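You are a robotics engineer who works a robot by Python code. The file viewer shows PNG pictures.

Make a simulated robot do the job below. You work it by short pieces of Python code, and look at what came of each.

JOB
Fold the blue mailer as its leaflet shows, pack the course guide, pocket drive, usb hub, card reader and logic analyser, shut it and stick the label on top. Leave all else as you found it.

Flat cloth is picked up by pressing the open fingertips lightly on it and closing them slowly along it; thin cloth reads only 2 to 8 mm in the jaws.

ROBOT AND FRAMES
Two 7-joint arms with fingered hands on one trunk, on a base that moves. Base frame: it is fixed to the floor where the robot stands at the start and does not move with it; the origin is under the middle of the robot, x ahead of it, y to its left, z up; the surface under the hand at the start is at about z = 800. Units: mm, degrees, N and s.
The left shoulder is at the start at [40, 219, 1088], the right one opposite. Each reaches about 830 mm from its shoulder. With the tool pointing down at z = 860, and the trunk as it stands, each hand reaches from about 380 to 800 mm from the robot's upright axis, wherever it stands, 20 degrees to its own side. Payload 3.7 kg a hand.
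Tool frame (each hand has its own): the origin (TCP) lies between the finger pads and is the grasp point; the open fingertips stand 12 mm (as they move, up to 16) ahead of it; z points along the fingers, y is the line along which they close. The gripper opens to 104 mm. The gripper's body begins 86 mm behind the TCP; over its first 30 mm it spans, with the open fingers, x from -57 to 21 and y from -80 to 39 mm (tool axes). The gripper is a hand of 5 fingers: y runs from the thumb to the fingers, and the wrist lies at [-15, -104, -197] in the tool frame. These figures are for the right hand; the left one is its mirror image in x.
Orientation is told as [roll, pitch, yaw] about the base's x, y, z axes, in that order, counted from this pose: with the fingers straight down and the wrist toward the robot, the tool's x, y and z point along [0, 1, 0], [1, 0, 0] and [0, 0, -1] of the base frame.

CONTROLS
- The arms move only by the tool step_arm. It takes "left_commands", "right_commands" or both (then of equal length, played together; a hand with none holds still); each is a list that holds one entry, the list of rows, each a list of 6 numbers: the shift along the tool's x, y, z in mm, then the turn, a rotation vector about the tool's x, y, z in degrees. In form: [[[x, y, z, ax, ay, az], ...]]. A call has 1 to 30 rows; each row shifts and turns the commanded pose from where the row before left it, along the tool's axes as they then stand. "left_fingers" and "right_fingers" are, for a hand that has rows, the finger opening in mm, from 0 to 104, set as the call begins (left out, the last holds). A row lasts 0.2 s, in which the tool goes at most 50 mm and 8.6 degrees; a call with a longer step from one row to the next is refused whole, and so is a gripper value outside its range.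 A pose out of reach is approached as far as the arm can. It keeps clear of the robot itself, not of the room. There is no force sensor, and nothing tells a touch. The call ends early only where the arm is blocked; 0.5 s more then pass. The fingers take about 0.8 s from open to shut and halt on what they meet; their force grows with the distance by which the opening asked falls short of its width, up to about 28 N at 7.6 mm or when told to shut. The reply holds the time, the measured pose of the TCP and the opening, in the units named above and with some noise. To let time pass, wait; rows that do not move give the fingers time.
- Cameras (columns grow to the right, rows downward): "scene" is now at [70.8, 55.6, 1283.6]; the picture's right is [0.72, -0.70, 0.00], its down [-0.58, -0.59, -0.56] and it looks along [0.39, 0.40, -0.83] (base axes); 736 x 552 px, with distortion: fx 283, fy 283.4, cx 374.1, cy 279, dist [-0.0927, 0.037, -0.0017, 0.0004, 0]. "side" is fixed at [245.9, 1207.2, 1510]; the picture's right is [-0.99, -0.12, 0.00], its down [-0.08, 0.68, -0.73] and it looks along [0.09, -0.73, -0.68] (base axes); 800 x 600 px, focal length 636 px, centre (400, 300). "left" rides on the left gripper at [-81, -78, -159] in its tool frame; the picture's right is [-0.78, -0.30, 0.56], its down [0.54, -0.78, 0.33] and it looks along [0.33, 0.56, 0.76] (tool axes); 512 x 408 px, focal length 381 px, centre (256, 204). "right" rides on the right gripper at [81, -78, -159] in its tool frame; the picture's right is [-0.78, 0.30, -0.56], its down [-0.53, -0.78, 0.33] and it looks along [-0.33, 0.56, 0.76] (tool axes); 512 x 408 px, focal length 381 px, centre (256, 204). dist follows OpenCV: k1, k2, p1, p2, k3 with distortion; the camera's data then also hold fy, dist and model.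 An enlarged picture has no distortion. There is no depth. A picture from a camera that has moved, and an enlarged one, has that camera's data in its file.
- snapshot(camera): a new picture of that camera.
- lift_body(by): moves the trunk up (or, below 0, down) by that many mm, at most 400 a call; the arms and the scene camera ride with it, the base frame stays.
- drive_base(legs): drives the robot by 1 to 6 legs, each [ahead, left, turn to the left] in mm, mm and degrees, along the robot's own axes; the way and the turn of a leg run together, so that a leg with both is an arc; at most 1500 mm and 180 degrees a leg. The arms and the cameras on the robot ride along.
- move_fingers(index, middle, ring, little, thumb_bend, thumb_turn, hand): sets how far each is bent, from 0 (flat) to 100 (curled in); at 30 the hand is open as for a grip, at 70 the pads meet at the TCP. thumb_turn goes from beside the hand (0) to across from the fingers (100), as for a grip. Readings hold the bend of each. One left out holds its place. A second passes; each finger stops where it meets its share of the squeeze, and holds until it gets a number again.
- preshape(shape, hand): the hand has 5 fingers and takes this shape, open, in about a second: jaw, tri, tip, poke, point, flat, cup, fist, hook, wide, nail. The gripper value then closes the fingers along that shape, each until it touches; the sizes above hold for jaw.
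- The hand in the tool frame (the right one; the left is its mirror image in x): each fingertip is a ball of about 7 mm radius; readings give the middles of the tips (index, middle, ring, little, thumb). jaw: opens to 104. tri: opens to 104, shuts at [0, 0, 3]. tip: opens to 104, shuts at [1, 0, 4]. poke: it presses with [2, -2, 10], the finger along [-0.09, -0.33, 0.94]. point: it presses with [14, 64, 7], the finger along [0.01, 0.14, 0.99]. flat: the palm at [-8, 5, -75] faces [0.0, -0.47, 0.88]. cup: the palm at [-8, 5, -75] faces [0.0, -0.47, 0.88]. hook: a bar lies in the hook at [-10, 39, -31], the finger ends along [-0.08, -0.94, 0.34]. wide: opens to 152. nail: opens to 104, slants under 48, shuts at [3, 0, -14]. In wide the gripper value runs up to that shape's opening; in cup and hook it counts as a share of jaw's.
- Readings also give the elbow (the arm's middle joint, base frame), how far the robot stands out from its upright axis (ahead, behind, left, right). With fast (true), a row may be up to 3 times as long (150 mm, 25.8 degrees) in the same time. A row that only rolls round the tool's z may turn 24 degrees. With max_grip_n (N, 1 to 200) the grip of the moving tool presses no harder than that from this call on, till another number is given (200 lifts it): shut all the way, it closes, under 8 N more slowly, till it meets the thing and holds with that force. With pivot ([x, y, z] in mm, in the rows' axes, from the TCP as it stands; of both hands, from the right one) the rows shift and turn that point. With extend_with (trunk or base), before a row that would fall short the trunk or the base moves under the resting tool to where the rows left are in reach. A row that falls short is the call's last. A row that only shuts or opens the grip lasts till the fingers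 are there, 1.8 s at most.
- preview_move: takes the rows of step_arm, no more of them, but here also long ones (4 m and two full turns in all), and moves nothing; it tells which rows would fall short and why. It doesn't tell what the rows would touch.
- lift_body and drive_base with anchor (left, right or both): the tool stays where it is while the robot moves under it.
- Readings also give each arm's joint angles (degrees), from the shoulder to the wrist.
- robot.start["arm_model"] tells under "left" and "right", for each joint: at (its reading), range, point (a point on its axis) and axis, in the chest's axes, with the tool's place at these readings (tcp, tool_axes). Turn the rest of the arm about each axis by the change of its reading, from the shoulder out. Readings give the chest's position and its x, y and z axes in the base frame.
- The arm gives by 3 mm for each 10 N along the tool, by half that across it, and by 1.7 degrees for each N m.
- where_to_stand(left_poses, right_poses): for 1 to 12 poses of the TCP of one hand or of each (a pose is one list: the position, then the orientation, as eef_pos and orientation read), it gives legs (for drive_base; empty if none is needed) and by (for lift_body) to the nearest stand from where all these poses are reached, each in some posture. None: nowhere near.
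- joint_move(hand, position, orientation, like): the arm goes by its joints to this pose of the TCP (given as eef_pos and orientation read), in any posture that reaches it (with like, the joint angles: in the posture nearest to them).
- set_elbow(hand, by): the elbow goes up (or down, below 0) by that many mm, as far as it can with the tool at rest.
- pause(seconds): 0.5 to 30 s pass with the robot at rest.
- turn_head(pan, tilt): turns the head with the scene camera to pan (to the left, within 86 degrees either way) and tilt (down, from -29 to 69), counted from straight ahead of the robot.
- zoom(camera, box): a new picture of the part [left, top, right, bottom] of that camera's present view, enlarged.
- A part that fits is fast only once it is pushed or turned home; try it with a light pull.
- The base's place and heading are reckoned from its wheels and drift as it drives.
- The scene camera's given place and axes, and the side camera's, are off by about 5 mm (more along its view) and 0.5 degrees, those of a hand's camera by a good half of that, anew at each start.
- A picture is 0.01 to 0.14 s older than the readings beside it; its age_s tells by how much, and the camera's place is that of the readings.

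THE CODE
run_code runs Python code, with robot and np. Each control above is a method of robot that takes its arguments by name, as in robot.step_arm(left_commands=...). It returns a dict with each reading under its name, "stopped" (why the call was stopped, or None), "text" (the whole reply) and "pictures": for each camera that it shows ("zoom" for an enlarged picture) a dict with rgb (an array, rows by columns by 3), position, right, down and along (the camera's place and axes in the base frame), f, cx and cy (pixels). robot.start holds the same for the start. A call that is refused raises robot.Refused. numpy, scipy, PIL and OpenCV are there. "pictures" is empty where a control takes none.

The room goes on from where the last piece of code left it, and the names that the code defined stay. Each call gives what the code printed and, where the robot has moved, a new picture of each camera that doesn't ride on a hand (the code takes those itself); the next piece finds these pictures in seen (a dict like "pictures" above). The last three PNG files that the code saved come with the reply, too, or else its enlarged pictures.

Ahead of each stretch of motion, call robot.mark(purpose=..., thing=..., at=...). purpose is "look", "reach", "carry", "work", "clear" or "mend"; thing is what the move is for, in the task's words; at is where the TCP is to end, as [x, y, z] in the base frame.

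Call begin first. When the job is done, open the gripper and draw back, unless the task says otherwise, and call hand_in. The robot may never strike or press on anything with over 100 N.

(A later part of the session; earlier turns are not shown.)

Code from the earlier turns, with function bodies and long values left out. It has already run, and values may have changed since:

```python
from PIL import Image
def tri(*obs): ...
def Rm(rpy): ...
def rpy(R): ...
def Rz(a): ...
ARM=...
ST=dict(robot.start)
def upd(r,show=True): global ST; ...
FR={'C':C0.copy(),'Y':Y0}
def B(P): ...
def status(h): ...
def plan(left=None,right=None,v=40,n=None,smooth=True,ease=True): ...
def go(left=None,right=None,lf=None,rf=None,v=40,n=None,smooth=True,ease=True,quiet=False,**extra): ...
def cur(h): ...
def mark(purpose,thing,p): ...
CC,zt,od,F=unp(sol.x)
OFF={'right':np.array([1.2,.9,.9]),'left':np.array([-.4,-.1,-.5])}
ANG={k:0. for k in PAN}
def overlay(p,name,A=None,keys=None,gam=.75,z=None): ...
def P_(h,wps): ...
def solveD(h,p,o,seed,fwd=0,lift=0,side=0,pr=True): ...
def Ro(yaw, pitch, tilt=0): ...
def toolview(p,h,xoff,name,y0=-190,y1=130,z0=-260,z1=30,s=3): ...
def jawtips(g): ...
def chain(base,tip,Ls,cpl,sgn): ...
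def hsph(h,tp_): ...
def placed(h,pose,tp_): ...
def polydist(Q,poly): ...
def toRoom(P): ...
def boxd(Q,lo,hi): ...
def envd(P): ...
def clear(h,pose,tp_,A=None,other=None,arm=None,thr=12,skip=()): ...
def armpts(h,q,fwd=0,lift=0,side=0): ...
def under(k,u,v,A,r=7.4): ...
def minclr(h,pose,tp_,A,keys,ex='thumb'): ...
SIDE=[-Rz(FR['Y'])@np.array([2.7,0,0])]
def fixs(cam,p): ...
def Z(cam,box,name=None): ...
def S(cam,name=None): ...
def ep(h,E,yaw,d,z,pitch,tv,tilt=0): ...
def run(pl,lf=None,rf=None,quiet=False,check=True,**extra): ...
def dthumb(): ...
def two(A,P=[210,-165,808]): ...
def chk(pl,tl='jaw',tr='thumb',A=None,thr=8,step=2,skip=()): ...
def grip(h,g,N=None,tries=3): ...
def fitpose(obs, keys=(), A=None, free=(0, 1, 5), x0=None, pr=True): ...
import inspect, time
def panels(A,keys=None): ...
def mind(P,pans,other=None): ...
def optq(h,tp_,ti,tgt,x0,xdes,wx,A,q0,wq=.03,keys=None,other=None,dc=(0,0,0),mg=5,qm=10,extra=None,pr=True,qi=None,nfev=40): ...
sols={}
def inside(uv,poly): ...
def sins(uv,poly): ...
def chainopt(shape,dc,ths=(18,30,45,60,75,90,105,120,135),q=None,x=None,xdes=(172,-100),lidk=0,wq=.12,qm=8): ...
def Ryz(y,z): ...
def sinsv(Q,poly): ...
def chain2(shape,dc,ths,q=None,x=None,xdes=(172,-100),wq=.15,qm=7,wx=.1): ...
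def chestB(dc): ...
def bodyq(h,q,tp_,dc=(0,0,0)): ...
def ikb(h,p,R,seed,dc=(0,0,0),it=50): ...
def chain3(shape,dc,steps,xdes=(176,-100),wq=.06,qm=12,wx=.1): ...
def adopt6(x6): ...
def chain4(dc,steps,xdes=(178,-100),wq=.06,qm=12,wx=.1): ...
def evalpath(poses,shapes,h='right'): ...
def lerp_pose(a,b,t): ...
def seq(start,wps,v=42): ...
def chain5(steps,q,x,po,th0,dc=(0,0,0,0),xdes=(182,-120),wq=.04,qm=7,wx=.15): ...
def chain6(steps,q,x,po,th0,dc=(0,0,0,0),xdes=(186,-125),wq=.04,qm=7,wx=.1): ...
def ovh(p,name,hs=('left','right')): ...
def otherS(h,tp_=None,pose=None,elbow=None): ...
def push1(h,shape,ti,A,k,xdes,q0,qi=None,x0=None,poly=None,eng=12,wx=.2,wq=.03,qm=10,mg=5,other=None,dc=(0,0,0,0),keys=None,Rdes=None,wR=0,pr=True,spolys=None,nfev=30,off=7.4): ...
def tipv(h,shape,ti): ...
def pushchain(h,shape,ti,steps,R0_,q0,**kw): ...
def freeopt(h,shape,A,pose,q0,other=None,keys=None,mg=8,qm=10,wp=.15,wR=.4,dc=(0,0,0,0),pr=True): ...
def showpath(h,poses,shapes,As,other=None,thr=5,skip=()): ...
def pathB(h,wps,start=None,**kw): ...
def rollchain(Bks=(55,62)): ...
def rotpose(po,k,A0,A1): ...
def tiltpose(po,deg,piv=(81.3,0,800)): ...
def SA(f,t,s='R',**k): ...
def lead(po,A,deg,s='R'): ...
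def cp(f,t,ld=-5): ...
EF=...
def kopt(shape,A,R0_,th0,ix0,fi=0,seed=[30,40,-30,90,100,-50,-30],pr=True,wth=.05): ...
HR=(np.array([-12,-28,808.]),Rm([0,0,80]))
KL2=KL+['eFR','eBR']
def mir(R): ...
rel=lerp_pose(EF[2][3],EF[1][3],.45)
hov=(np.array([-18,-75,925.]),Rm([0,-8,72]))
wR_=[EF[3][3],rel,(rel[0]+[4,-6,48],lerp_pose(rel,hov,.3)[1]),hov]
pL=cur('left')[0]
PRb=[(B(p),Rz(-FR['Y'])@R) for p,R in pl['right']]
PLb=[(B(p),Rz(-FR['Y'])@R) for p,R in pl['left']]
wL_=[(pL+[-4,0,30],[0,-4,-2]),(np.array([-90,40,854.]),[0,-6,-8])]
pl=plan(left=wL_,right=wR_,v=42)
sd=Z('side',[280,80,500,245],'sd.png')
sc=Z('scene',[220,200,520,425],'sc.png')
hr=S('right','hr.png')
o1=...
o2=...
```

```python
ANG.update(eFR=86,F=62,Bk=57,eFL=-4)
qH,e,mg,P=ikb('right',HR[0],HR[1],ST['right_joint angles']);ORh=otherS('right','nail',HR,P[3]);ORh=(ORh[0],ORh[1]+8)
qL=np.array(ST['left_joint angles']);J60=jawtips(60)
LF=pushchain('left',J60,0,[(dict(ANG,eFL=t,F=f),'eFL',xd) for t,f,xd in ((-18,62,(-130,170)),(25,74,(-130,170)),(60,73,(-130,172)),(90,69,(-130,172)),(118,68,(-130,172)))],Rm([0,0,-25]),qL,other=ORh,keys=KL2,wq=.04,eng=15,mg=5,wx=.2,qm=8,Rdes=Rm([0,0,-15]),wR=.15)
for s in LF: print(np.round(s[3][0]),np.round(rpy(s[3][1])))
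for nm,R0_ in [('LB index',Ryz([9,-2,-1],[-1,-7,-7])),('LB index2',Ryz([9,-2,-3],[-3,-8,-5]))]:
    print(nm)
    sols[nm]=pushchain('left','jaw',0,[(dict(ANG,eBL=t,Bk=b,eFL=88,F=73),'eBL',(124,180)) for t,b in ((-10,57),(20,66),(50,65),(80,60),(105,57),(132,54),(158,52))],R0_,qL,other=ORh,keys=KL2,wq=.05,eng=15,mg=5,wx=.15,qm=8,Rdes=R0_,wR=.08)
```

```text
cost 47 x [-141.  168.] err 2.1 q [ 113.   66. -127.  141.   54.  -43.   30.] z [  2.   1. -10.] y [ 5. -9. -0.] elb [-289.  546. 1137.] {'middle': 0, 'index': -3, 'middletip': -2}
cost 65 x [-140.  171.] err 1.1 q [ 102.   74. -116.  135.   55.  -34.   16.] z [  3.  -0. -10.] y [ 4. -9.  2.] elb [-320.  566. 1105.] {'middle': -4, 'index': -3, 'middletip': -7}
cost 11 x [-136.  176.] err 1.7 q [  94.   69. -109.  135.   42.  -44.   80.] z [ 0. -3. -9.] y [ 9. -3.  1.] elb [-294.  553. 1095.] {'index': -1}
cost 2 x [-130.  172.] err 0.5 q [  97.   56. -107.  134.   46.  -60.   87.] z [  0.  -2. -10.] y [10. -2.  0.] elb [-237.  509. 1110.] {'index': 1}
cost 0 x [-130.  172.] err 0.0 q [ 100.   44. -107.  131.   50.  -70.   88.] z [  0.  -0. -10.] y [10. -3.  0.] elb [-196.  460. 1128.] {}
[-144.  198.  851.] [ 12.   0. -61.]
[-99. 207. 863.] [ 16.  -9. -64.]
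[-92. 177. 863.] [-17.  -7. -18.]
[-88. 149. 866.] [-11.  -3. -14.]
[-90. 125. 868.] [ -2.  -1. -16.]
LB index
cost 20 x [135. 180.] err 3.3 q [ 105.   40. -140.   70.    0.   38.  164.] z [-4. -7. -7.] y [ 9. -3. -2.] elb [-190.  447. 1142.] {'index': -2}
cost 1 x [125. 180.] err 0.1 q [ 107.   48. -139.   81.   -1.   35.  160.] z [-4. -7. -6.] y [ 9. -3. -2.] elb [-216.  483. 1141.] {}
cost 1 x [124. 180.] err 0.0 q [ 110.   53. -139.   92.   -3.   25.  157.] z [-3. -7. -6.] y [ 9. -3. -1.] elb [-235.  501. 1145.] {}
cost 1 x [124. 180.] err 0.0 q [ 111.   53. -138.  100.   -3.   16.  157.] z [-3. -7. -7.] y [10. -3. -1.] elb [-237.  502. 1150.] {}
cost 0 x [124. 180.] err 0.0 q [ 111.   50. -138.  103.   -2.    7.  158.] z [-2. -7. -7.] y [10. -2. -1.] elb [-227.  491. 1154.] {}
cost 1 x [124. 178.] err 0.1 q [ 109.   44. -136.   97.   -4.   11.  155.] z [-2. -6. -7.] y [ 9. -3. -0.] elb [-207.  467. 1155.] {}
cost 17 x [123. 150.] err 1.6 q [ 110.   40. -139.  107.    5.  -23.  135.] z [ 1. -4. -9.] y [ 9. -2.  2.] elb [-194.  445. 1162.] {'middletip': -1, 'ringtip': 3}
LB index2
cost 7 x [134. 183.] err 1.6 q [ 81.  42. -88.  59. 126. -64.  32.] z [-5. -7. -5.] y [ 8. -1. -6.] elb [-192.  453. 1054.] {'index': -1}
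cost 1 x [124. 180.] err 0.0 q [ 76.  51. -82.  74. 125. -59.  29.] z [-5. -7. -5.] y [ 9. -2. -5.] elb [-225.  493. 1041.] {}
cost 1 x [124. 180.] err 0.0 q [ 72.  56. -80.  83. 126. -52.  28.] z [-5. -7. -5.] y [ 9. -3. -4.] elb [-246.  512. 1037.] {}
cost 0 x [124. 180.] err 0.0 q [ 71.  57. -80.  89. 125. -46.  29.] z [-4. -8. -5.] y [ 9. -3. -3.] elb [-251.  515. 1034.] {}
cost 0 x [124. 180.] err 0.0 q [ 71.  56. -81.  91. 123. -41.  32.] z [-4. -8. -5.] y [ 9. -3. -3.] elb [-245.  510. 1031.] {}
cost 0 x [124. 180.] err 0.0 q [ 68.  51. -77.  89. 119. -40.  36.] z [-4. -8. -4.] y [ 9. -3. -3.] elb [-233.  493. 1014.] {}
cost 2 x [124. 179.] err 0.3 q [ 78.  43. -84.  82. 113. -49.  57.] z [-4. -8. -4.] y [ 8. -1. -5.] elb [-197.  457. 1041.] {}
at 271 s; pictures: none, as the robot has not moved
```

```python
import inspect
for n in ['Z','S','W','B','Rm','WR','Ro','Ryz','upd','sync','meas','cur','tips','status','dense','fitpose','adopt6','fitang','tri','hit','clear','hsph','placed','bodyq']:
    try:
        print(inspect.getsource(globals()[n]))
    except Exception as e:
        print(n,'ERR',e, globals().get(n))
p1=Z('side',[280,60,500,225]);overlay(p1,'a.png')
p2=S('scene');Image.fromarray(np.asarray(p2['rgb'])).save('b.png')
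p3=S('side');Image.fromarray(np.asarray(p3['rgb'])).save('c.png')
```

```text
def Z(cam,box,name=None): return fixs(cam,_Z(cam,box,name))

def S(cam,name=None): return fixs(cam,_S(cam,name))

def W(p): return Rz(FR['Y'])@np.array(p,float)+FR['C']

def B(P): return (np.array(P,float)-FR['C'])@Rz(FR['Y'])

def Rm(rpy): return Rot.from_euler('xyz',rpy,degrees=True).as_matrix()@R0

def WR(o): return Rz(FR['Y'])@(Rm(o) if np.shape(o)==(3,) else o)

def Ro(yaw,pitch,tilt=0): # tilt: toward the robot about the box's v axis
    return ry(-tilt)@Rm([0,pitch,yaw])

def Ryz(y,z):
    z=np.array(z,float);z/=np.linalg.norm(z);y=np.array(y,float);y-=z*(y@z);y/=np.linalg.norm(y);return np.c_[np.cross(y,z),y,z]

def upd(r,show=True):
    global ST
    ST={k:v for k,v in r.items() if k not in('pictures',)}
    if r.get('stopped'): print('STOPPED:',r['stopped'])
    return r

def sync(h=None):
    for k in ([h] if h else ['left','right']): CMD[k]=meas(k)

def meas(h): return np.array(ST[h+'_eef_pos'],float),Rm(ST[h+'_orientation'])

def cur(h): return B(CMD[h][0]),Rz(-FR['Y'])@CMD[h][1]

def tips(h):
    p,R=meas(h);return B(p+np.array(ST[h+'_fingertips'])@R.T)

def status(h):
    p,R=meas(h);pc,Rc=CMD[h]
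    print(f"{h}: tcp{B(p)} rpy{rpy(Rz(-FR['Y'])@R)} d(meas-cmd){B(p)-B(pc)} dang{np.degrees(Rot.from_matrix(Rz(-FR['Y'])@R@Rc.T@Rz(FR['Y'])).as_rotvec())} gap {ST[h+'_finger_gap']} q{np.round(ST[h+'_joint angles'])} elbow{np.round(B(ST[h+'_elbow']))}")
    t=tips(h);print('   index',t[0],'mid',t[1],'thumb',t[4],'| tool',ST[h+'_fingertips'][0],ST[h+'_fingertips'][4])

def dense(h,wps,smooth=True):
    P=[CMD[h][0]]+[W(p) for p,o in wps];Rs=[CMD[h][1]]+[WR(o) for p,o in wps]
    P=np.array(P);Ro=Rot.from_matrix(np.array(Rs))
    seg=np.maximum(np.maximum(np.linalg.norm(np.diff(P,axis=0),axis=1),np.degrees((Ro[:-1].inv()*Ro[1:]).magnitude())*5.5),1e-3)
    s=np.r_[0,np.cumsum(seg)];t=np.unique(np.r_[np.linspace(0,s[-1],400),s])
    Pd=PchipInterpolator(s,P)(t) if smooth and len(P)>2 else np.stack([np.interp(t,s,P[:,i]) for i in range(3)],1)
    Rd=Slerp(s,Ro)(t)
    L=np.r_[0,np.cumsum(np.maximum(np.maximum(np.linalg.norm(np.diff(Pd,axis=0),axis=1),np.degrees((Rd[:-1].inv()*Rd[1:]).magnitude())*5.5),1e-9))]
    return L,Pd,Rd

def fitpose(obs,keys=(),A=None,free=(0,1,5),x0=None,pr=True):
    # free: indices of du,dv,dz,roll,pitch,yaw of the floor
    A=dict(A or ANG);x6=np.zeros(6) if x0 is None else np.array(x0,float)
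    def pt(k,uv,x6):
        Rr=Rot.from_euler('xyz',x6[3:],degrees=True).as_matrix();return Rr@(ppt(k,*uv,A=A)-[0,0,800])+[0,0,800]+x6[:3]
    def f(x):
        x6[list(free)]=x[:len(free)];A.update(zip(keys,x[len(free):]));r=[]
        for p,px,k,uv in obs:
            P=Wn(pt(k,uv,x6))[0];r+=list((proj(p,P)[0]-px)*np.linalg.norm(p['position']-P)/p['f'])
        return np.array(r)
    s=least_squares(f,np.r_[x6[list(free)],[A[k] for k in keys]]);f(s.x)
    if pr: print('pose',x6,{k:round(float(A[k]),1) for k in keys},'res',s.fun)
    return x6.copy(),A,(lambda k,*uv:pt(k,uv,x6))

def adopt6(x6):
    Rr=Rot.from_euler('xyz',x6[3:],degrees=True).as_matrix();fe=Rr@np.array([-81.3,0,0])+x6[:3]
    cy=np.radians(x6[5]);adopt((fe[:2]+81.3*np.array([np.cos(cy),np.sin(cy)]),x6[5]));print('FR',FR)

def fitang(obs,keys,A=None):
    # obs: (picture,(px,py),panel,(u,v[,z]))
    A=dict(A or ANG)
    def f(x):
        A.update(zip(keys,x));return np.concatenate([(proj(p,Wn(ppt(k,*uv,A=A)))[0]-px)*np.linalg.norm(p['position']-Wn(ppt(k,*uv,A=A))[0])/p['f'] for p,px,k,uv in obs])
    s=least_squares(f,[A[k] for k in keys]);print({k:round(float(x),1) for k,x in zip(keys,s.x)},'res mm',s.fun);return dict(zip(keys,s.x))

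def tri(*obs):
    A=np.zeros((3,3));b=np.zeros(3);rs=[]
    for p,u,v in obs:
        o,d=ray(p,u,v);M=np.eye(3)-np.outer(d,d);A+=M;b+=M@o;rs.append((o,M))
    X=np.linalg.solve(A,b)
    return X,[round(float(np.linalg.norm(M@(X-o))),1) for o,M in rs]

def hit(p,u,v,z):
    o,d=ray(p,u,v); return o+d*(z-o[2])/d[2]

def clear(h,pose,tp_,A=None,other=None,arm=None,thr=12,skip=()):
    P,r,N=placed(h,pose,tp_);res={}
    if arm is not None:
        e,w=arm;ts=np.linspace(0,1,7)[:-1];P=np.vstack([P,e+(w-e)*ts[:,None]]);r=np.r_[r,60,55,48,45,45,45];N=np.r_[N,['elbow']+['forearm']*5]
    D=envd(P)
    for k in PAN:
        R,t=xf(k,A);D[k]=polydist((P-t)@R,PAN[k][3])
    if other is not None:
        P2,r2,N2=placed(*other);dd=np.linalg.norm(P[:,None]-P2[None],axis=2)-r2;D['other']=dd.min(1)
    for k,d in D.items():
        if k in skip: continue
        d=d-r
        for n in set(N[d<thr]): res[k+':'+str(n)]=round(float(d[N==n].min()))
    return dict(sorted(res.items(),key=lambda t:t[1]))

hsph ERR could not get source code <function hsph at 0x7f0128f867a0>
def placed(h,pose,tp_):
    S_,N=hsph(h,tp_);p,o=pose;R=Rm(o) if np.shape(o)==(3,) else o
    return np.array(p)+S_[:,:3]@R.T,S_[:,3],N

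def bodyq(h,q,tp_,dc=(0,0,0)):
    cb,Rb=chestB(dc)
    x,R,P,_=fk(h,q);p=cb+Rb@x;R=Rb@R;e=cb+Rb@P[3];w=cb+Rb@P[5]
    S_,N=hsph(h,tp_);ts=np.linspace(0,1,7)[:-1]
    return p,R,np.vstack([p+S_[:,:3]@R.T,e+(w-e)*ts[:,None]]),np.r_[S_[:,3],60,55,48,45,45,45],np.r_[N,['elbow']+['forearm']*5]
at 271 s; pictures: a.png, b.png, c.png
```

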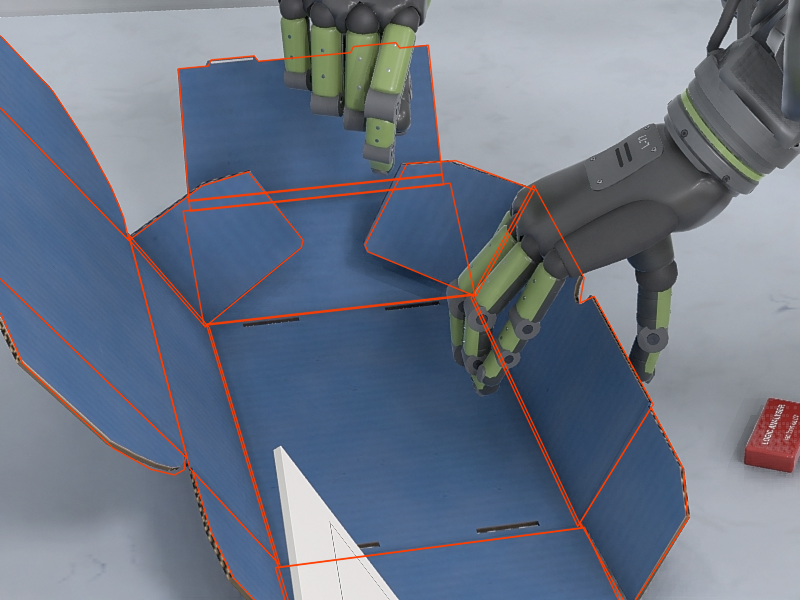

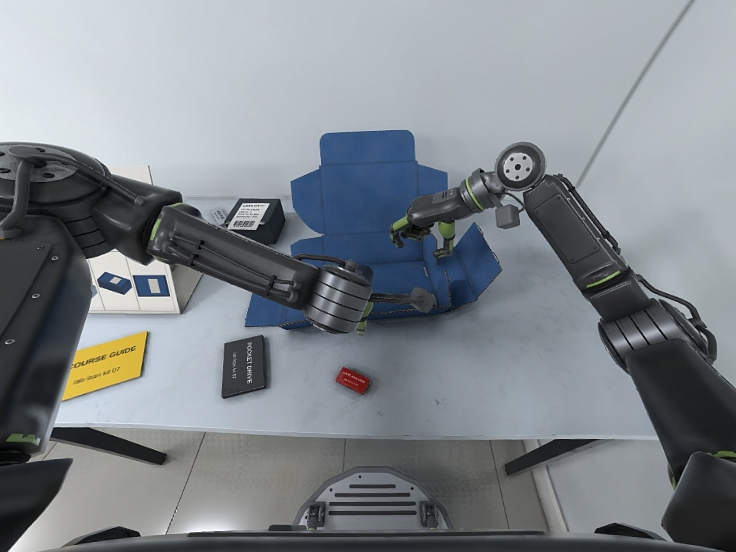

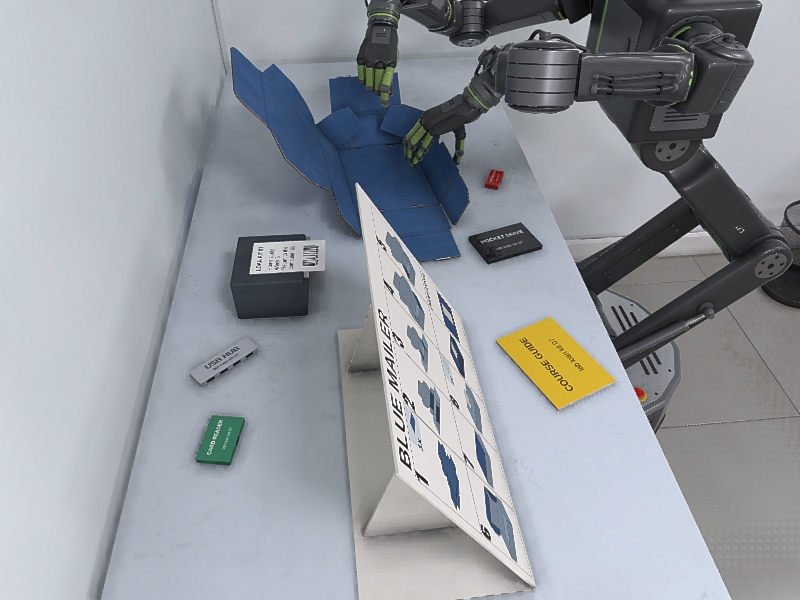

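```python
np.set_printoptions(precision=1,suppress=True,linewidth=200)
for k in ['LF thumb60','LF thumb104','LF thumb v','LB index2']:
    print(k)
    for A,q,x,po,c in sols[k]:
        print('  ',{kk:round(A[kk]) for kk in ['F','eFL','Bk','eBL']},'x',np.round(x),'p',np.round(po[0]),'rpy',np.round(rpy(po[1])),'q',np.round(q),'c %.0f'%c)
print(HR, OFF, ARM['left']['rng'].T)
```

```text
LF thumb60
   {'F': 62, 'eFL': -15, 'Bk': 57, 'eBL': 0} x [-133.  186.] p [-107.  160.  856.] rpy [-19. -29. -46.] q [  76.   85. -111.  139.  -21.   -3.  102.] c 9
   {'F': 72, 'eFL': 25, 'Bk': 57, 'eBL': 0} x [-124.  181.] p [-59. 157. 870.] rpy [-10. -33. -49.] q [  80.   81. -110.  136.  -22.   -8.   99.] c 1
   {'F': 68, 'eFL': 65, 'Bk': 57, 'eBL': 0} x [-124.  180.] p [-33. 135. 883.] rpy [ -7. -35. -48.] q [  83.   75. -111.  136.  -17.  -17.   97.] c 1
   {'F': 62, 'eFL': 100, 'Bk': 57, 'eBL': 0} x [-124.  180.] p [-31. 101. 889.] rpy [ -7. -34. -48.] q [  88.   67. -113.  136.  -10.  -23.   94.] c 1
   {'F': 60, 'eFL': 128, 'Bk': 57, 'eBL': 0} x [-123.  181.] p [-38.  73. 884.] rpy [ -8. -30. -49.] q [  91.   59. -116.  136.   -3.  -29.   93.] c 1
   {'F': 58, 'eFL': 153, 'Bk': 57, 'eBL': 0} x [-123.  180.] p [-54.  53. 875.] rpy [ -9. -28. -50.] q [  86.   56. -110.  137.    3.  -31.   86.] c 1
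LF thumb104
   {'F': 62, 'eFL': -15, 'Bk': 57, 'eBL': 0} x [-135.  188.] p [-77. 173. 851.] rpy [-45.  -9. -14.] q [  81.   84. -115.  136.    8.   -9.  111.] c 53
   {'F': 72, 'eFL': 25, 'Bk': 57, 'eBL': 0} x [-129.  183.] p [-35. 155. 882.] rpy [-22. -29. -32.] q [  86.   79. -113.  137.   -5.  -16.  100.] c 2
   {'F': 68, 'eFL': 65, 'Bk': 57, 'eBL': 0} x [-125.  180.] p [ -9. 129. 890.] rpy [-16. -29. -31.] q [  91.   69. -114.  136.    1.  -29.   97.] c 1
   {'F': 62, 'eFL': 100, 'Bk': 57, 'eBL': 0} x [-125.  180.] p [ -6.  95. 895.] rpy [-14. -27. -32.] q [  94.   60. -113.  136.    7.  -38.   97.] c 0
   {'F': 60, 'eFL': 128, 'Bk': 57, 'eBL': 0} x [-124.  180.] p [-13.  68. 890.] rpy [-13. -25. -32.] q [  94.   53. -113.  136.   10.  -45.   98.] c 0
   {'F': 58, 'eFL': 153, 'Bk': 57, 'eBL': 0} x [-123.  179.] p [-25.  54. 877.] rpy [-17. -20. -26.] q [  87.   49. -107.  136.   14.  -52.   99.] c 1
LF thumb v
   {'F': 62, 'eFL': -15, 'Bk': 57, 'eBL': 0} x [-133.  186.] p [-106.  169.  847.] rpy [-31. -20. -33.] q [  86.   86. -121.  138.   18.   -5.   78.] c 12
   {'F': 72, 'eFL': 25, 'Bk': 57, 'eBL': 0} x [-122.  181.] p [-57. 165. 855.] rpy [-18. -15. -35.] q [ 101.   76. -125.  137.   36.  -22.   67.] c 3
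   {'F': 68, 'eFL': 65, 'Bk': 57, 'eBL': 0} x [-124.  181.] p [-31. 141. 867.] rpy [ -7.  -9. -35.] q [ 106.   61. -121.  136.   40.  -40.   72.] c 1
   {'F': 62, 'eFL': 100, 'Bk': 57, 'eBL': 0} x [-125.  180.] p [-29. 108. 874.] rpy [ -4.  -8. -34.] q [ 105.   50. -117.  136.   40.  -51.   80.] c 0
   {'F': 60, 'eFL': 128, 'Bk': 57, 'eBL': 0} x [-124.  180.] p [-37.  81. 870.] rpy [ -2.  -8. -33.] q [ 104.   43. -115.  136.   38.  -58.   87.] c 0
   {'F': 58, 'eFL': 153, 'Bk': 57, 'eBL': 0} x [-124.  180.] p [-53.  62. 861.] rpy [ -5.  -5. -35.] q [ 102.   40. -115.  134.   42.  -54.   86.] c 1
LB index2
   {'F': 73, 'eFL': 88, 'Bk': 57, 'eBL': -10} x [134. 183.] p [ 79. 195. 866.] rpy [-52.  34. -10.] q [ 81.  42. -88.  59. 126. -64.  32.] c 7
   {'F': 73, 'eFL': 88, 'Bk': 66, 'eBL': 20} x [124. 180.] p [ 39. 200. 870.] rpy [-55.  28. -16.] q [ 76.  51. -82.  74. 125. -59.  29.] c 1
   {'F': 73, 'eFL': 88, 'Bk': 65, 'eBL': 50} x [124. 180.] p [ 14. 189. 876.] rpy [-58.  23. -18.] q [ 72.  56. -80.  83. 126. -52.  28.] c 1
   {'F': 73, 'eFL': 88, 'Bk': 60, 'eBL': 80} x [124. 180.] p [  4. 165. 882.] rpy [-60.  20. -18.] q [ 71.  57. -80.  89. 125. -46.  29.] c 0
   {'F': 73, 'eFL': 88, 'Bk': 57, 'eBL': 105} x [124. 180.] p [  4. 140. 883.] rpy [-61.  18. -17.] q [ 71.  56. -81.  91. 123. -41.  32.] c 0
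   {'F': 73, 'eFL': 88, 'Bk': 54, 'eBL': 132} x [124. 180.] p [ 15. 114. 879.] rpy [-63.  18. -17.] q [ 68.  51. -77.  89. 119. -40.  36.] c 0
   {'F': 73, 'eFL': 88, 'Bk': 52, 'eBL': 158} x [124. 179.] p [ 34.  89. 882.] rpy [-58.  33.  -9.] q [ 78.  43. -84.  82. 113. -49.  57.] c 2
(array([-12., -28., 808.]), array([[-1. ,  0.2,  0. ],
       [ 0.2,  1. ,  0. ],
       [ 0. ,  0. , -1. ]])) {'right': array([0., 0., 0.]), 'left': array([0., 0., 0.])} [[ -66.  -23. -147.    2. -164. -115. -172.]
 [ 170.  147.  147.  144.  164.  115.  172.]]
at 271 s; pictures: none, as the robot has not moved
```

```python
print(ST['left_fingertips'],ST['left_finger_gap'])
J60=jawtips(60);OL=Rm([0,-6,-6])
def lsw(k,hh,rr,A,ti,o=OL,sh=J60):
    u=-(81.3+hh) if k=='eFL' else 81.3+hh
    return (under(k,u,123.5+rr,A)-o@tipv('left',sh,ti),o)
stF=[(62,-22),(68,5),(72,30),(70,60),(64,90),(61,120),(58,145),(56,163)]
AF=[dict(ANG,F=f,eFL=a) for f,a in stF]
wF=[lsw('eFL',44,55,A,4) for A in AF]
AF[0]=dict(ANG)
showpath('left',wF,J60,AF,other=ORh,thr=8)
q=np.array(ST['left_joint angles'])
for w in wF:
    q,e,mg,_=ikb('left',w[0],w[1],q);print(np.round(w[0]),np.round(q),round(e,1),round(mg))
A1=dict(ANG,F=60,eFL=86)
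stB=[(57,-22),(62,5),(65,30),(63,60),(59,90),(56,120),(53,145),(51,163)]
AB=[dict(A1,Bk=f,eBL=a) for f,a in stB]
OB=Rm([0,0,-6])
wB=[lsw('eBL',42,60 if i<2 else 55,A,0,OB) for i,A in enumerate(AB)]
AB[0]=A1
showpath('left',wB,J60,AB,other=ORh,thr=8)
for w in wB:
    q,e,mg,_=ikb('left',w[0],w[1],q);print(np.round(w[0]),np.round(q),round(e,1),round(mg))
```

```text
[[-6.2, 41.8, 4.0], [10.5, 43.4, 4.4], [27.2, 42.7, 0.5], [42.7, 43.7, -13.0], [-1.3, -43.8, 2.9]] 73.5
1 [-65. 175. 848.] {'eFL:thumb': 0, 'eFL:thumbtip': 0}
2 [-39. 172. 856.] {'eFL:thumbtip': 0, 'eFL:thumb': 1}
3 [-19. 155. 864.] {'eFL:thumb': 0, 'eFL:thumbtip': 0}
4 [-15. 129. 872.] {'eFL:thumb': -1, 'eFL:thumbtip': 0}
5 [-20. 100. 872.] {'eFL:thumb': -2, 'eFL:thumbtip': 0}
6 [-35.  80. 866.] {'eFL:thumb': -3, 'eFL:thumbtip': 0}
7 [-49.  70. 859.] {'eFL:thumb': -2, 'eFL:thumbtip': 0, 'OTHER:indextip': 14}
[-91. 167. 834.] [ 77.  50. -94. 136.  31. -85.  90.] 0.0 8
[-65. 175. 848.] [ 75.  52. -86. 132.  35. -83.  83.] 0.0 12
[-39. 172. 856.] [ 75.  50. -84. 127.  37. -82.  79.] 0.0 17
[-19. 155. 864.] [ 78.  46. -84. 122.  39. -82.  78.] 0.0 22
[-15. 129. 872.] [ 81.  41. -86. 120.  41. -83.  80.] 0.0 24
[-20. 100. 872.] [ 84.  36. -89. 118.  41. -85.  85.] 0.0 26
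[-35.  80. 866.] [ 85.  32. -92. 119.  41. -86.  89.] 0.0 25
[-49.  70. 859.] [ 85.  30. -94. 120.  40. -88.  93.] 0.0 24
0 [ 93. 186. 824.] {'eBL:index': 5}
1 [ 68. 194. 841.] {'eBL:index': -5, 'eBL:indextip': 1, 'eBL:middle': 3, 'eBL:middletip': 4}
2 [ 45. 185. 852.] {'eBL:index': -5, 'eBL:indextip': 1}
3 [ 25. 169. 863.] {'eBL:index': -4, 'eBL:indextip': 1}
4 [ 19. 142. 870.] {'eBL:index': -3, 'eBL:indextip': 1}
5 [ 25. 114. 870.] {'eBL:index': 0, 'eBL:indextip': 1}
6 [ 39.  93. 863.] {'eBL:index': 1, 'eBL:indextip': 1}
7 [ 52.  83. 854.] {'eBL:indextip': 1, 'eBL:index': 2, 'eBL:middle': 4, 'eBL:middletip': 4}
[ 93. 186. 824.] [ 76.  40. -83.  91.  49. -66.  57.] 0.0 49
[ 68. 194. 841.] [ 75.  44. -79.  99.  49. -71.  58.] 0.0 44
[ 45. 185. 852.] [ 76.  45. -79. 105.  48. -74.  62.] 0.0 39
[ 25. 169. 863.] [ 78.  44. -81. 109.  49. -77.  66.] 0.0 35
[ 19. 142. 870.] [ 82.  40. -84. 109.  50. -79.  70.] 0.0 35
[ 25. 114. 870.] [ 83.  35. -86. 105.  50. -79.  72.] 0.0 36
[ 39.  93. 863.] [ 83.  31. -86. 100.  49. -78.  72.] 0.0 37
[ 52.  83. 854.] [ 81.  28. -85.  95.  48. -77.  70.] 0.0 38
at 271 s; pictures: none, as the robot has not moved
```

```python
HR=(np.array([-12.,-33,808]),Rm([0,0,80]))
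mark('reach','mailer floor (hold) and left front ear',wF[0][0])
go(left=[([-91,110,848],OL),wF[0]],right=[([-13,-38,865],Rm([0,-2,78])),HR],lf=60,rf=104,v=32)
mark('work','left front ear of the mailer',wF[-1][0])
go(left=wF[1:],v=26)
p1=Z('side',[300,90,500,240]);overlay(p1,'a.png',AF[-1],keys=['floor','F','eFL','eFR','Bk'])
p2=Z('scene',[220,200,520,425]);overlay(p2,'b.png',AF[-1],keys=['floor','F','eFL','eFR','Bk'])
```

```text
left: tcp[-90.5 169.3 835.5] rpy[-0.1 -5.8 -6.2] d(meas-cmd)[0.4 2.  1.8] dang[-0.1  0.2 -0.2] gap 59.3 q[ 103.   45. -121.  136.   36.  -75.  105.] elbow[-204.  466. 1129.]
   index [-54.4 159.6 835.2] mid [-51.9 175.6 837. ] thumb [-128.1  173.   828.2] | tool [-5.8, 36.7, 4.0] [-0.4, -38.3, 3.4]
right: tcp[-12.3 -27.7 810.8] rpy[ 0.1 -0.2 79.6] d(meas-cmd)[-0.3  5.3  2.8] dang[ 0.2  0.1 -0.4] gap 88.9 q[ 57.  23. -51.  82.  80. -79. -42.] elbow[-254. -289.  937.]
   index [ -3.3  30.2 809.5] mid [ -4.4 -33.1 857.6] thumb [-22.9 -86.9 809.4] | tool [1.6, 58.6, 1.5] [-0.3, -60.1, 1.2]
left: tcp[-48.7  69.  858.2] rpy[-0.1 -5.8 -6.2] d(meas-cmd)[ 0.3 -0.7 -0.4] dang[-0.1  0.2 -0.2] gap 58.4 q[ 103.   25. -114.  120.   47.  -75.  106.] elbow[-159.  373. 1150.]
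   index [-12.6  59.2 857.9] mid [-10.   75.2 859.7] thumb [-85.3  71.7 851. ] | tool [-5.8, 36.7, 4.0] [-1.2, -37.3, 3.5]
at 276 s; pictures: scene, side, a.png, b.png
```

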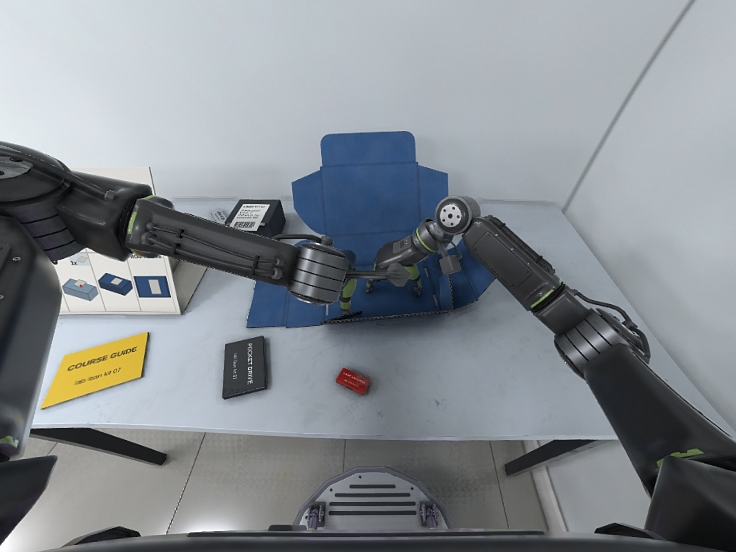

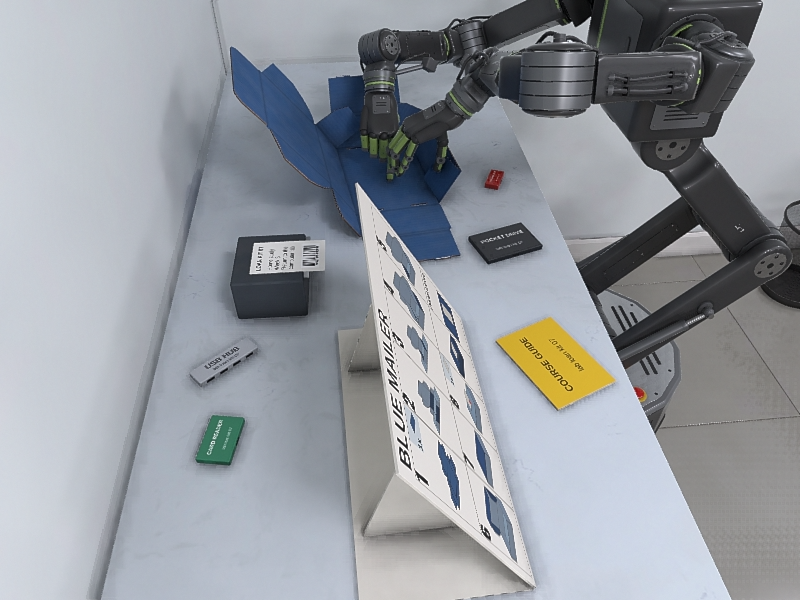

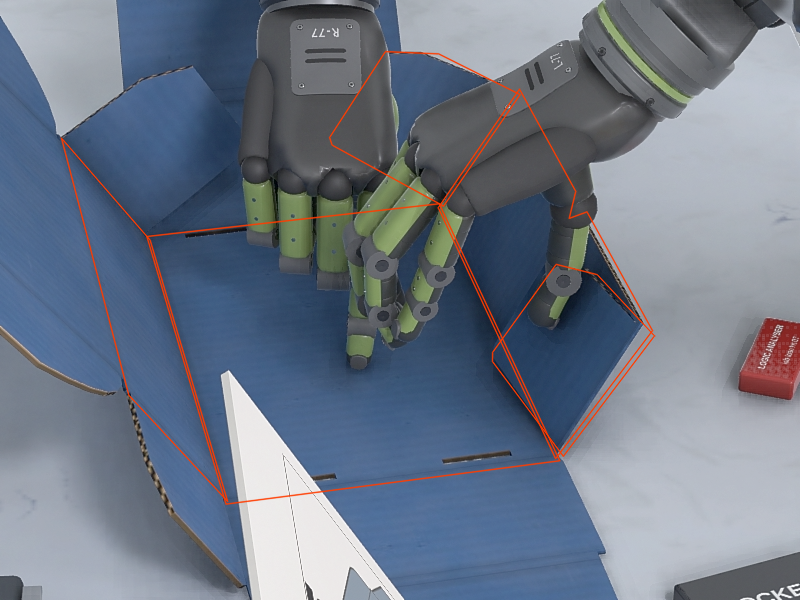

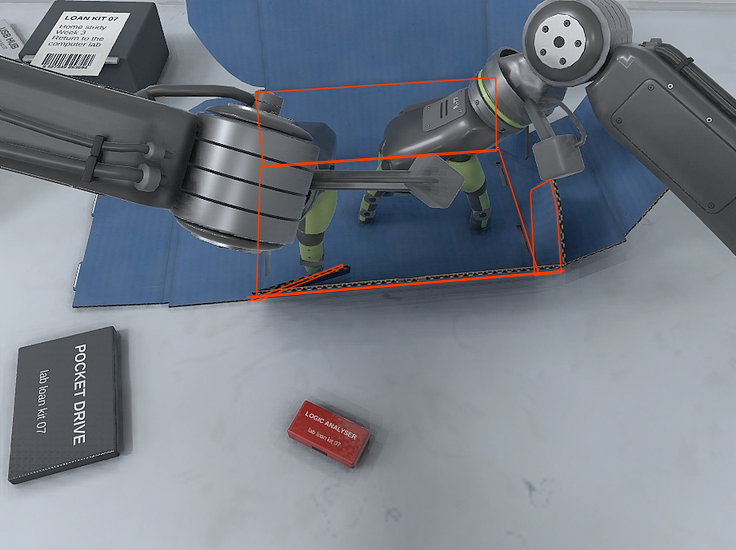

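```python
A1=dict(ANG,F=60,eFL=86)
w0=[([-25,100,895],OL),([40,175,905],OB),([88,205,875],OB),([96,203,840],OB),([88,197,834],OB)]
pb=pathB('left',w0,v=12)
showpath('left',pb,J60,A1,other=ORh,thr=8)
print('--')
stB=[(62,10),(65,32),(63,60),(59,90),(56,120),(54,145),(52,162)]
AB=[dict(A1,Bk=f,eBL=a) for f,a in stB]
wB=[lsw('eBL',44,r_,A,0,OB) for r_,A in zip([62,59,56,55,55,55,55],AB)]
showpath('left',wB,J60,AB,other=ORh,thr=8)
print([np.round(w[0]) for w in wB])
p1=Z('side',[200,200,400,350]);Image.fromarray(np.asarray(p1['rgb'])).save('a.png')
p2=Z('scene',[200,170,320,260]);Image.fromarray(np.asarray(p2['rgb'])).save('b.png')
PD1,PD2=p1,p2
```

```text
6 [-14. 114. 898.] {'eFL:thumbtip': 2, 'eFL:thumb': 3}
7 [ -7. 123. 900.] {'eFL:thumbtip': -5, 'eFL:thumb': 0}
8 [  0. 132. 901.] {'eFL:thumbtip': 3, 'eFL:thumb': 4}
20 [ 92. 204. 862.] {'eBL:indextip': 5}
23 [ 91. 199. 835.] {'eBL:index': 7}
24 [ 88. 197. 834.] {'eBL:index': 4}
--
0 [ 64. 196. 846.] {'eBL:index': -6, 'eBL:indextip': 1, 'eBL:middle': 5, 'eBL:middletip': 5}
1 [ 42. 188. 856.] {'eBL:index': -5, 'eBL:indextip': 1}
2 [ 26. 169. 865.] {'eBL:index': -4, 'eBL:indextip': 1}
3 [ 20. 142. 872.] {'eBL:index': -3, 'eBL:indextip': 1}
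4 [ 26. 114. 872.] {'eBL:index': 0, 'eBL:indextip': 1}
5 [ 39.  93. 864.] {'eBL:index': 1, 'eBL:indextip': 1}
6 [ 52.  84. 856.] {'eBL:indextip': 1, 'eBL:index': 2, 'eBL:middle': 5, 'eBL:middletip': 5}
[array([ 64., 196., 846.]), array([ 42., 188., 856.]), array([ 26., 169., 865.]), array([ 20., 142., 872.]), array([ 26., 114., 872.]), array([ 39.,  93., 864.]), array([ 52.,  84., 856.])]
at 279 s; pictures: a.png, b.png
```

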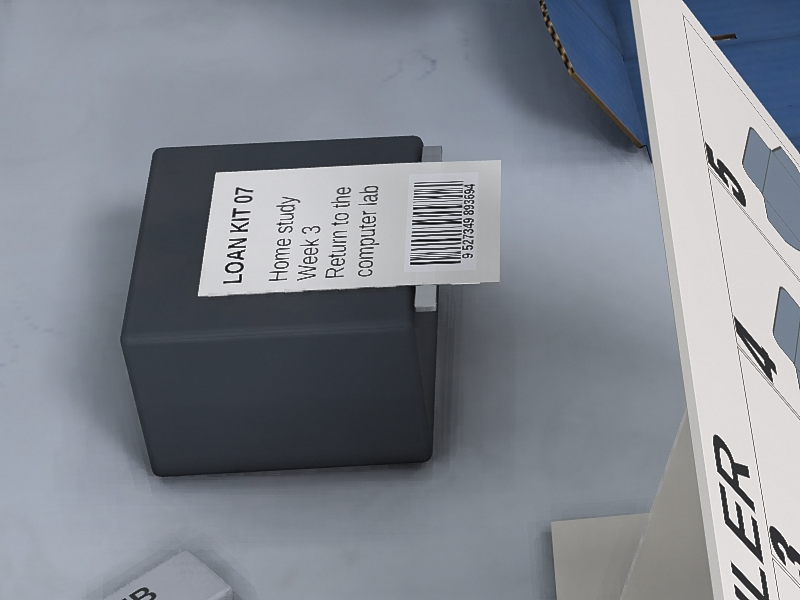

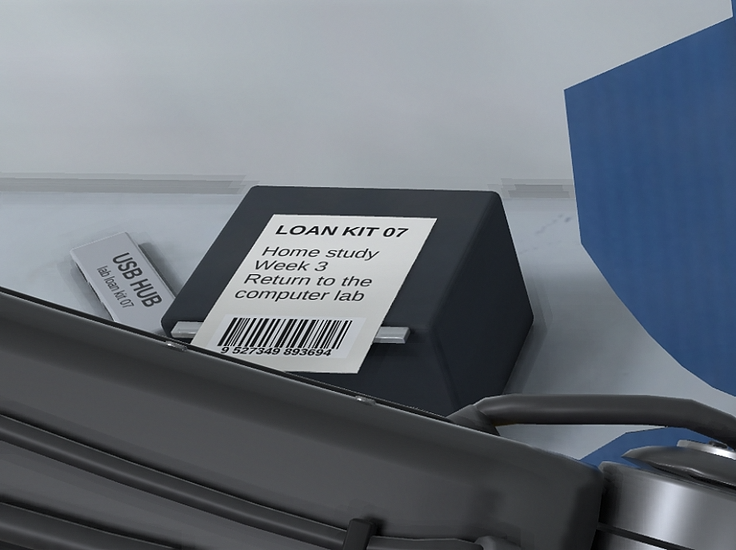

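```python
LAB={}
for n,a,b in [('farR',(215,172),(437,217)),('farL',(198,296),(272,214)),('nearR',(501,160),(359,373))]:
    X,res=tri((PD1,*a),(PD2,*b));LAB[n]=X;print(n,X,'box',B(X),'room',toRoom(B(X)[None]),res)
ANG.update(F=60,eFL=86)
w0=[([-30,92,902],OL),([0,132,914],OB),([45,180,908],OB),([91,206,878],OB),([97,204,842],OB),([88,198,835],OB)]
pb=pathB('left',w0,v=12);showpath('left',pb,J60,ANG,other=ORh,thr=7)
mark('reach','left back ear of the mailer',w0[-1][0])
go(left=w0,v=36)
p1=Z('side',[280,90,480,240]);overlay(p1,'a.png',ANG,keys=['floor','F','eFL','eBL','Bk'])
p2=Z('scene',[220,200,520,425]);overlay(p2,'b.png',ANG,keys=['floor','F','eFL','eBL','Bk'])
```

```text
farR [573.8 433.5 876.7] box [267.8 266.5 876.7] room [[230.  288.5 876.7]] [0.4, 0.4]
farL [557.9 508.3 876.8] box [278.  342.3 876.8] room [[231.3 365.  876.8]] [0.6, 0.6]
nearR [462.4 409.9 875.2] box [155.  281.6 875.2] room [[116.2 290.3 875.2]] [0.3, 0.3]
25 [ 88. 198. 835.] {'eBL:index': 4}
left: tcp[ 87.9 198.3 838.4] rpy[-0.1  0.  -6. ] d(meas-cmd)[-0.1  0.3  3.4] dang[-0.1  0.  -0. ] gap 59.0 q[ 102.   40. -116.   94.   61.  -51.   69.] elbow[-189.  442. 1130.]
   index [123.8 188.7 834.4] mid [126.5 204.7 836.1] thumb [ 50.6 203.  835.3] | tool [-5.8, 36.7, 4.0] [0.7, -37.6, 3.1]
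at 282 s; pictures: scene, side, a.png, b.png
```

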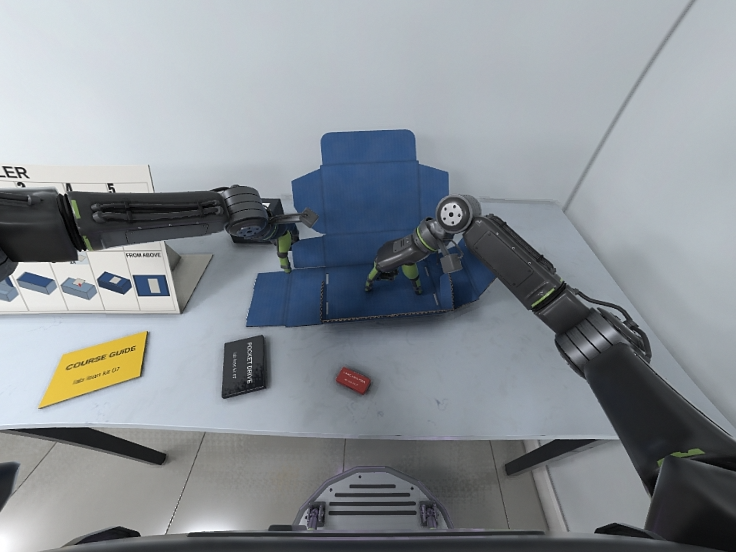

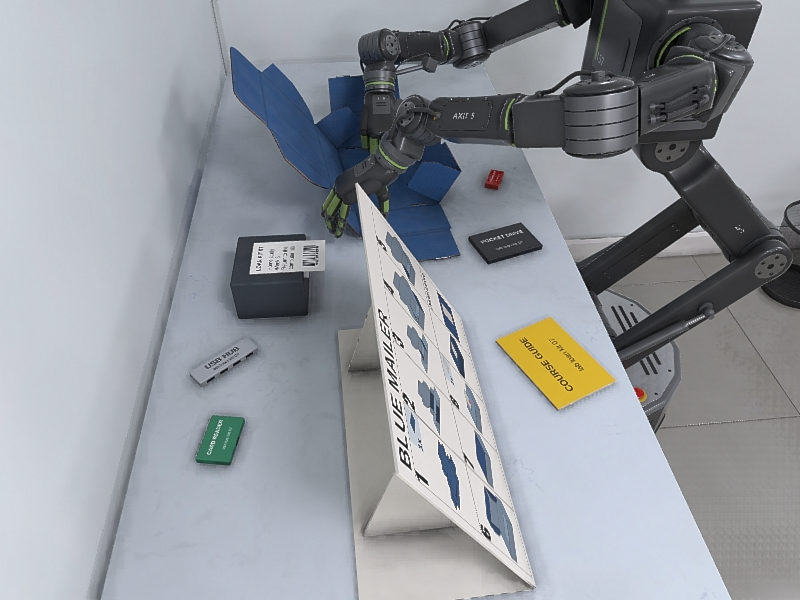

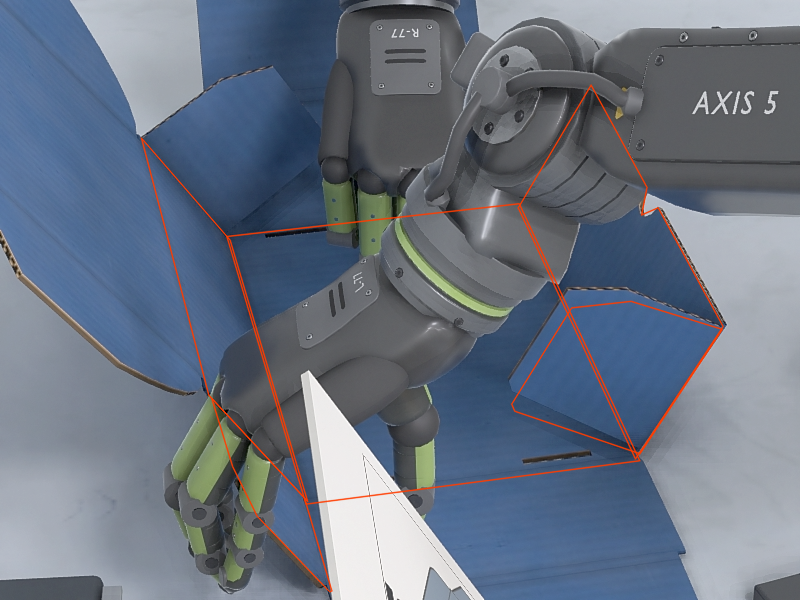

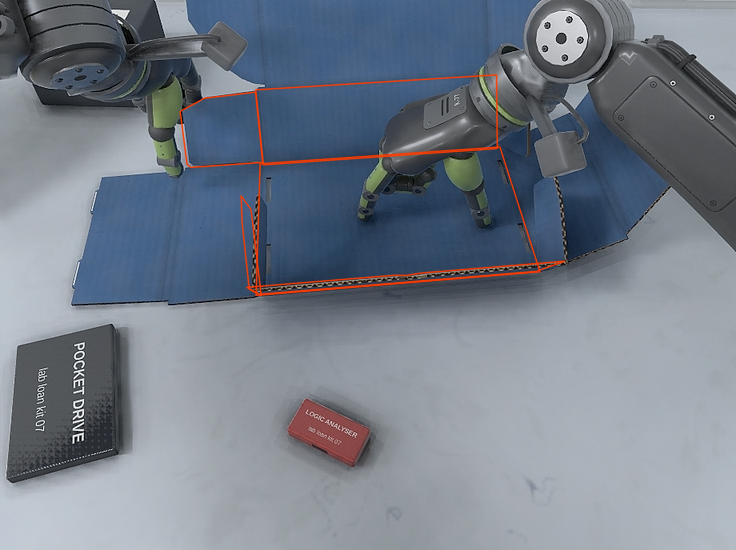

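```python
ANG.update(F=61,eFL=95)
stB=[(62,10),(65,32),(63,60),(59,90),(56,120),(55,142),(54,157)]
AB=[dict(ANG,Bk=f,eBL=a) for f,a in stB]
wB=[lsw('eBL',44,r_,A,0,OB) for r_,A in zip([62,59,56,55,55,55,55],AB)]
showpath('left',wB,J60,AB,other=otherS('right'),thr=8,skip=('eBL',))
mark('work','left back ear of the mailer',wB[-1][0])
go(left=wB,v=26)
p1=Z('side',[280,90,480,240]);overlay(p1,'a.png',AB[-1],keys=['floor','F','eFL','eBL','Bk'])
p2=Z('scene',[220,200,520,425]);overlay(p2,'b.png',AB[-1],keys=['floor','F','eFL','eBL','Bk'])
```

```text
4 [ 26. 114. 872.] {'eFL:thumb': 8}
left: tcp[ 45.4  87.7 861.1] rpy[-0.1  0.  -6.1] d(meas-cmd)[-1.3  1.5  2.1] dang[-0.1  0.  -0.1] gap 58.9 q[ 103.   26. -112.   98.   61.  -62.   83.] elbow[-156.  376. 1149.]
   index [ 81.2  78.  857.1] mid [ 84.   94.  858.8] thumb [  8.9  91.9 858.2] | tool [-5.8, 36.7, 4.0] [0.3, -36.7, 2.9]
at 285 s; pictures: scene, side, a.png, b.png
```

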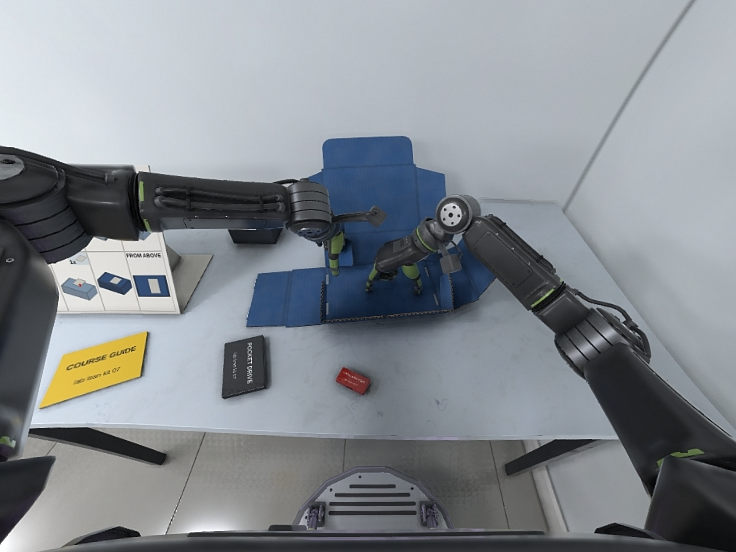

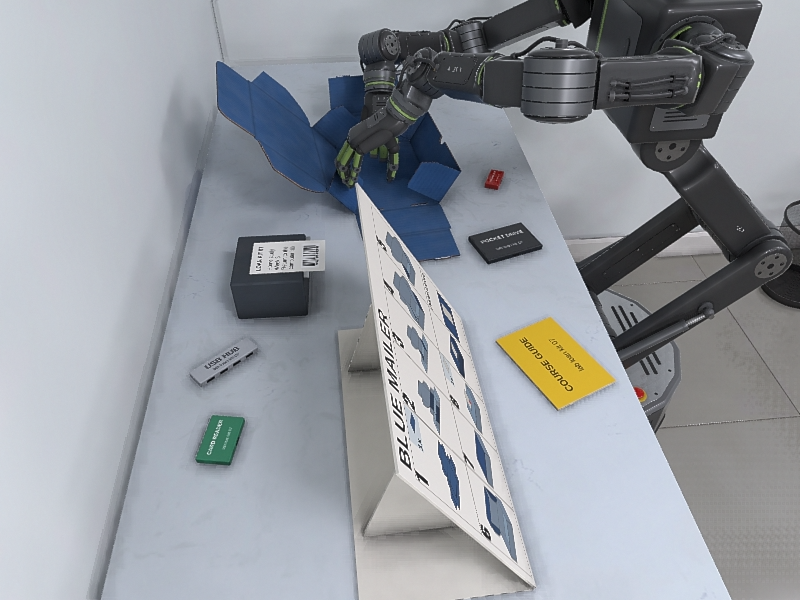

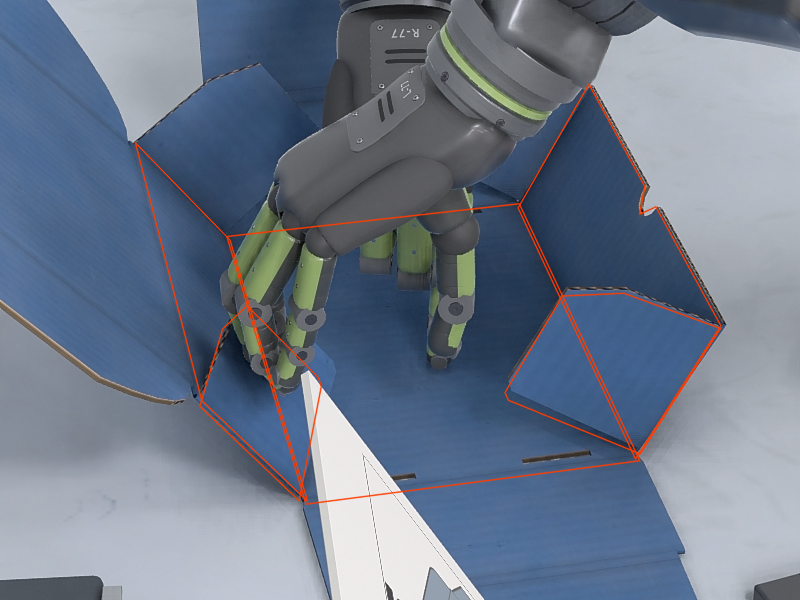

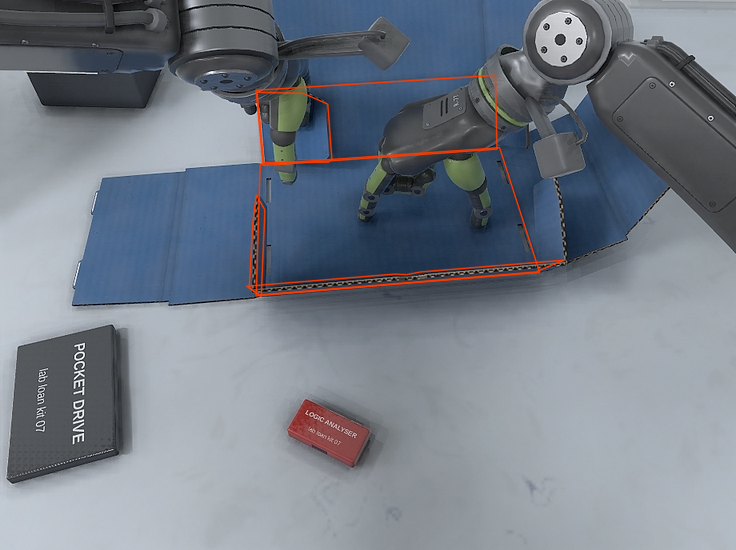

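```python
p1=Z('side',[310,160,380,220]);im=overlay(p1,'a.png',dict(ANG,Bk=50,eBL=150),keys=['floor','eBL','Bk'])
p2=Z('scene',[310,225,380,280]);overlay(p2,'b.png',dict(ANG,Bk=50,eBL=150),keys=['floor','eBL','Bk'])
```

```text
at 287 s; pictures: a.png, b.png
```

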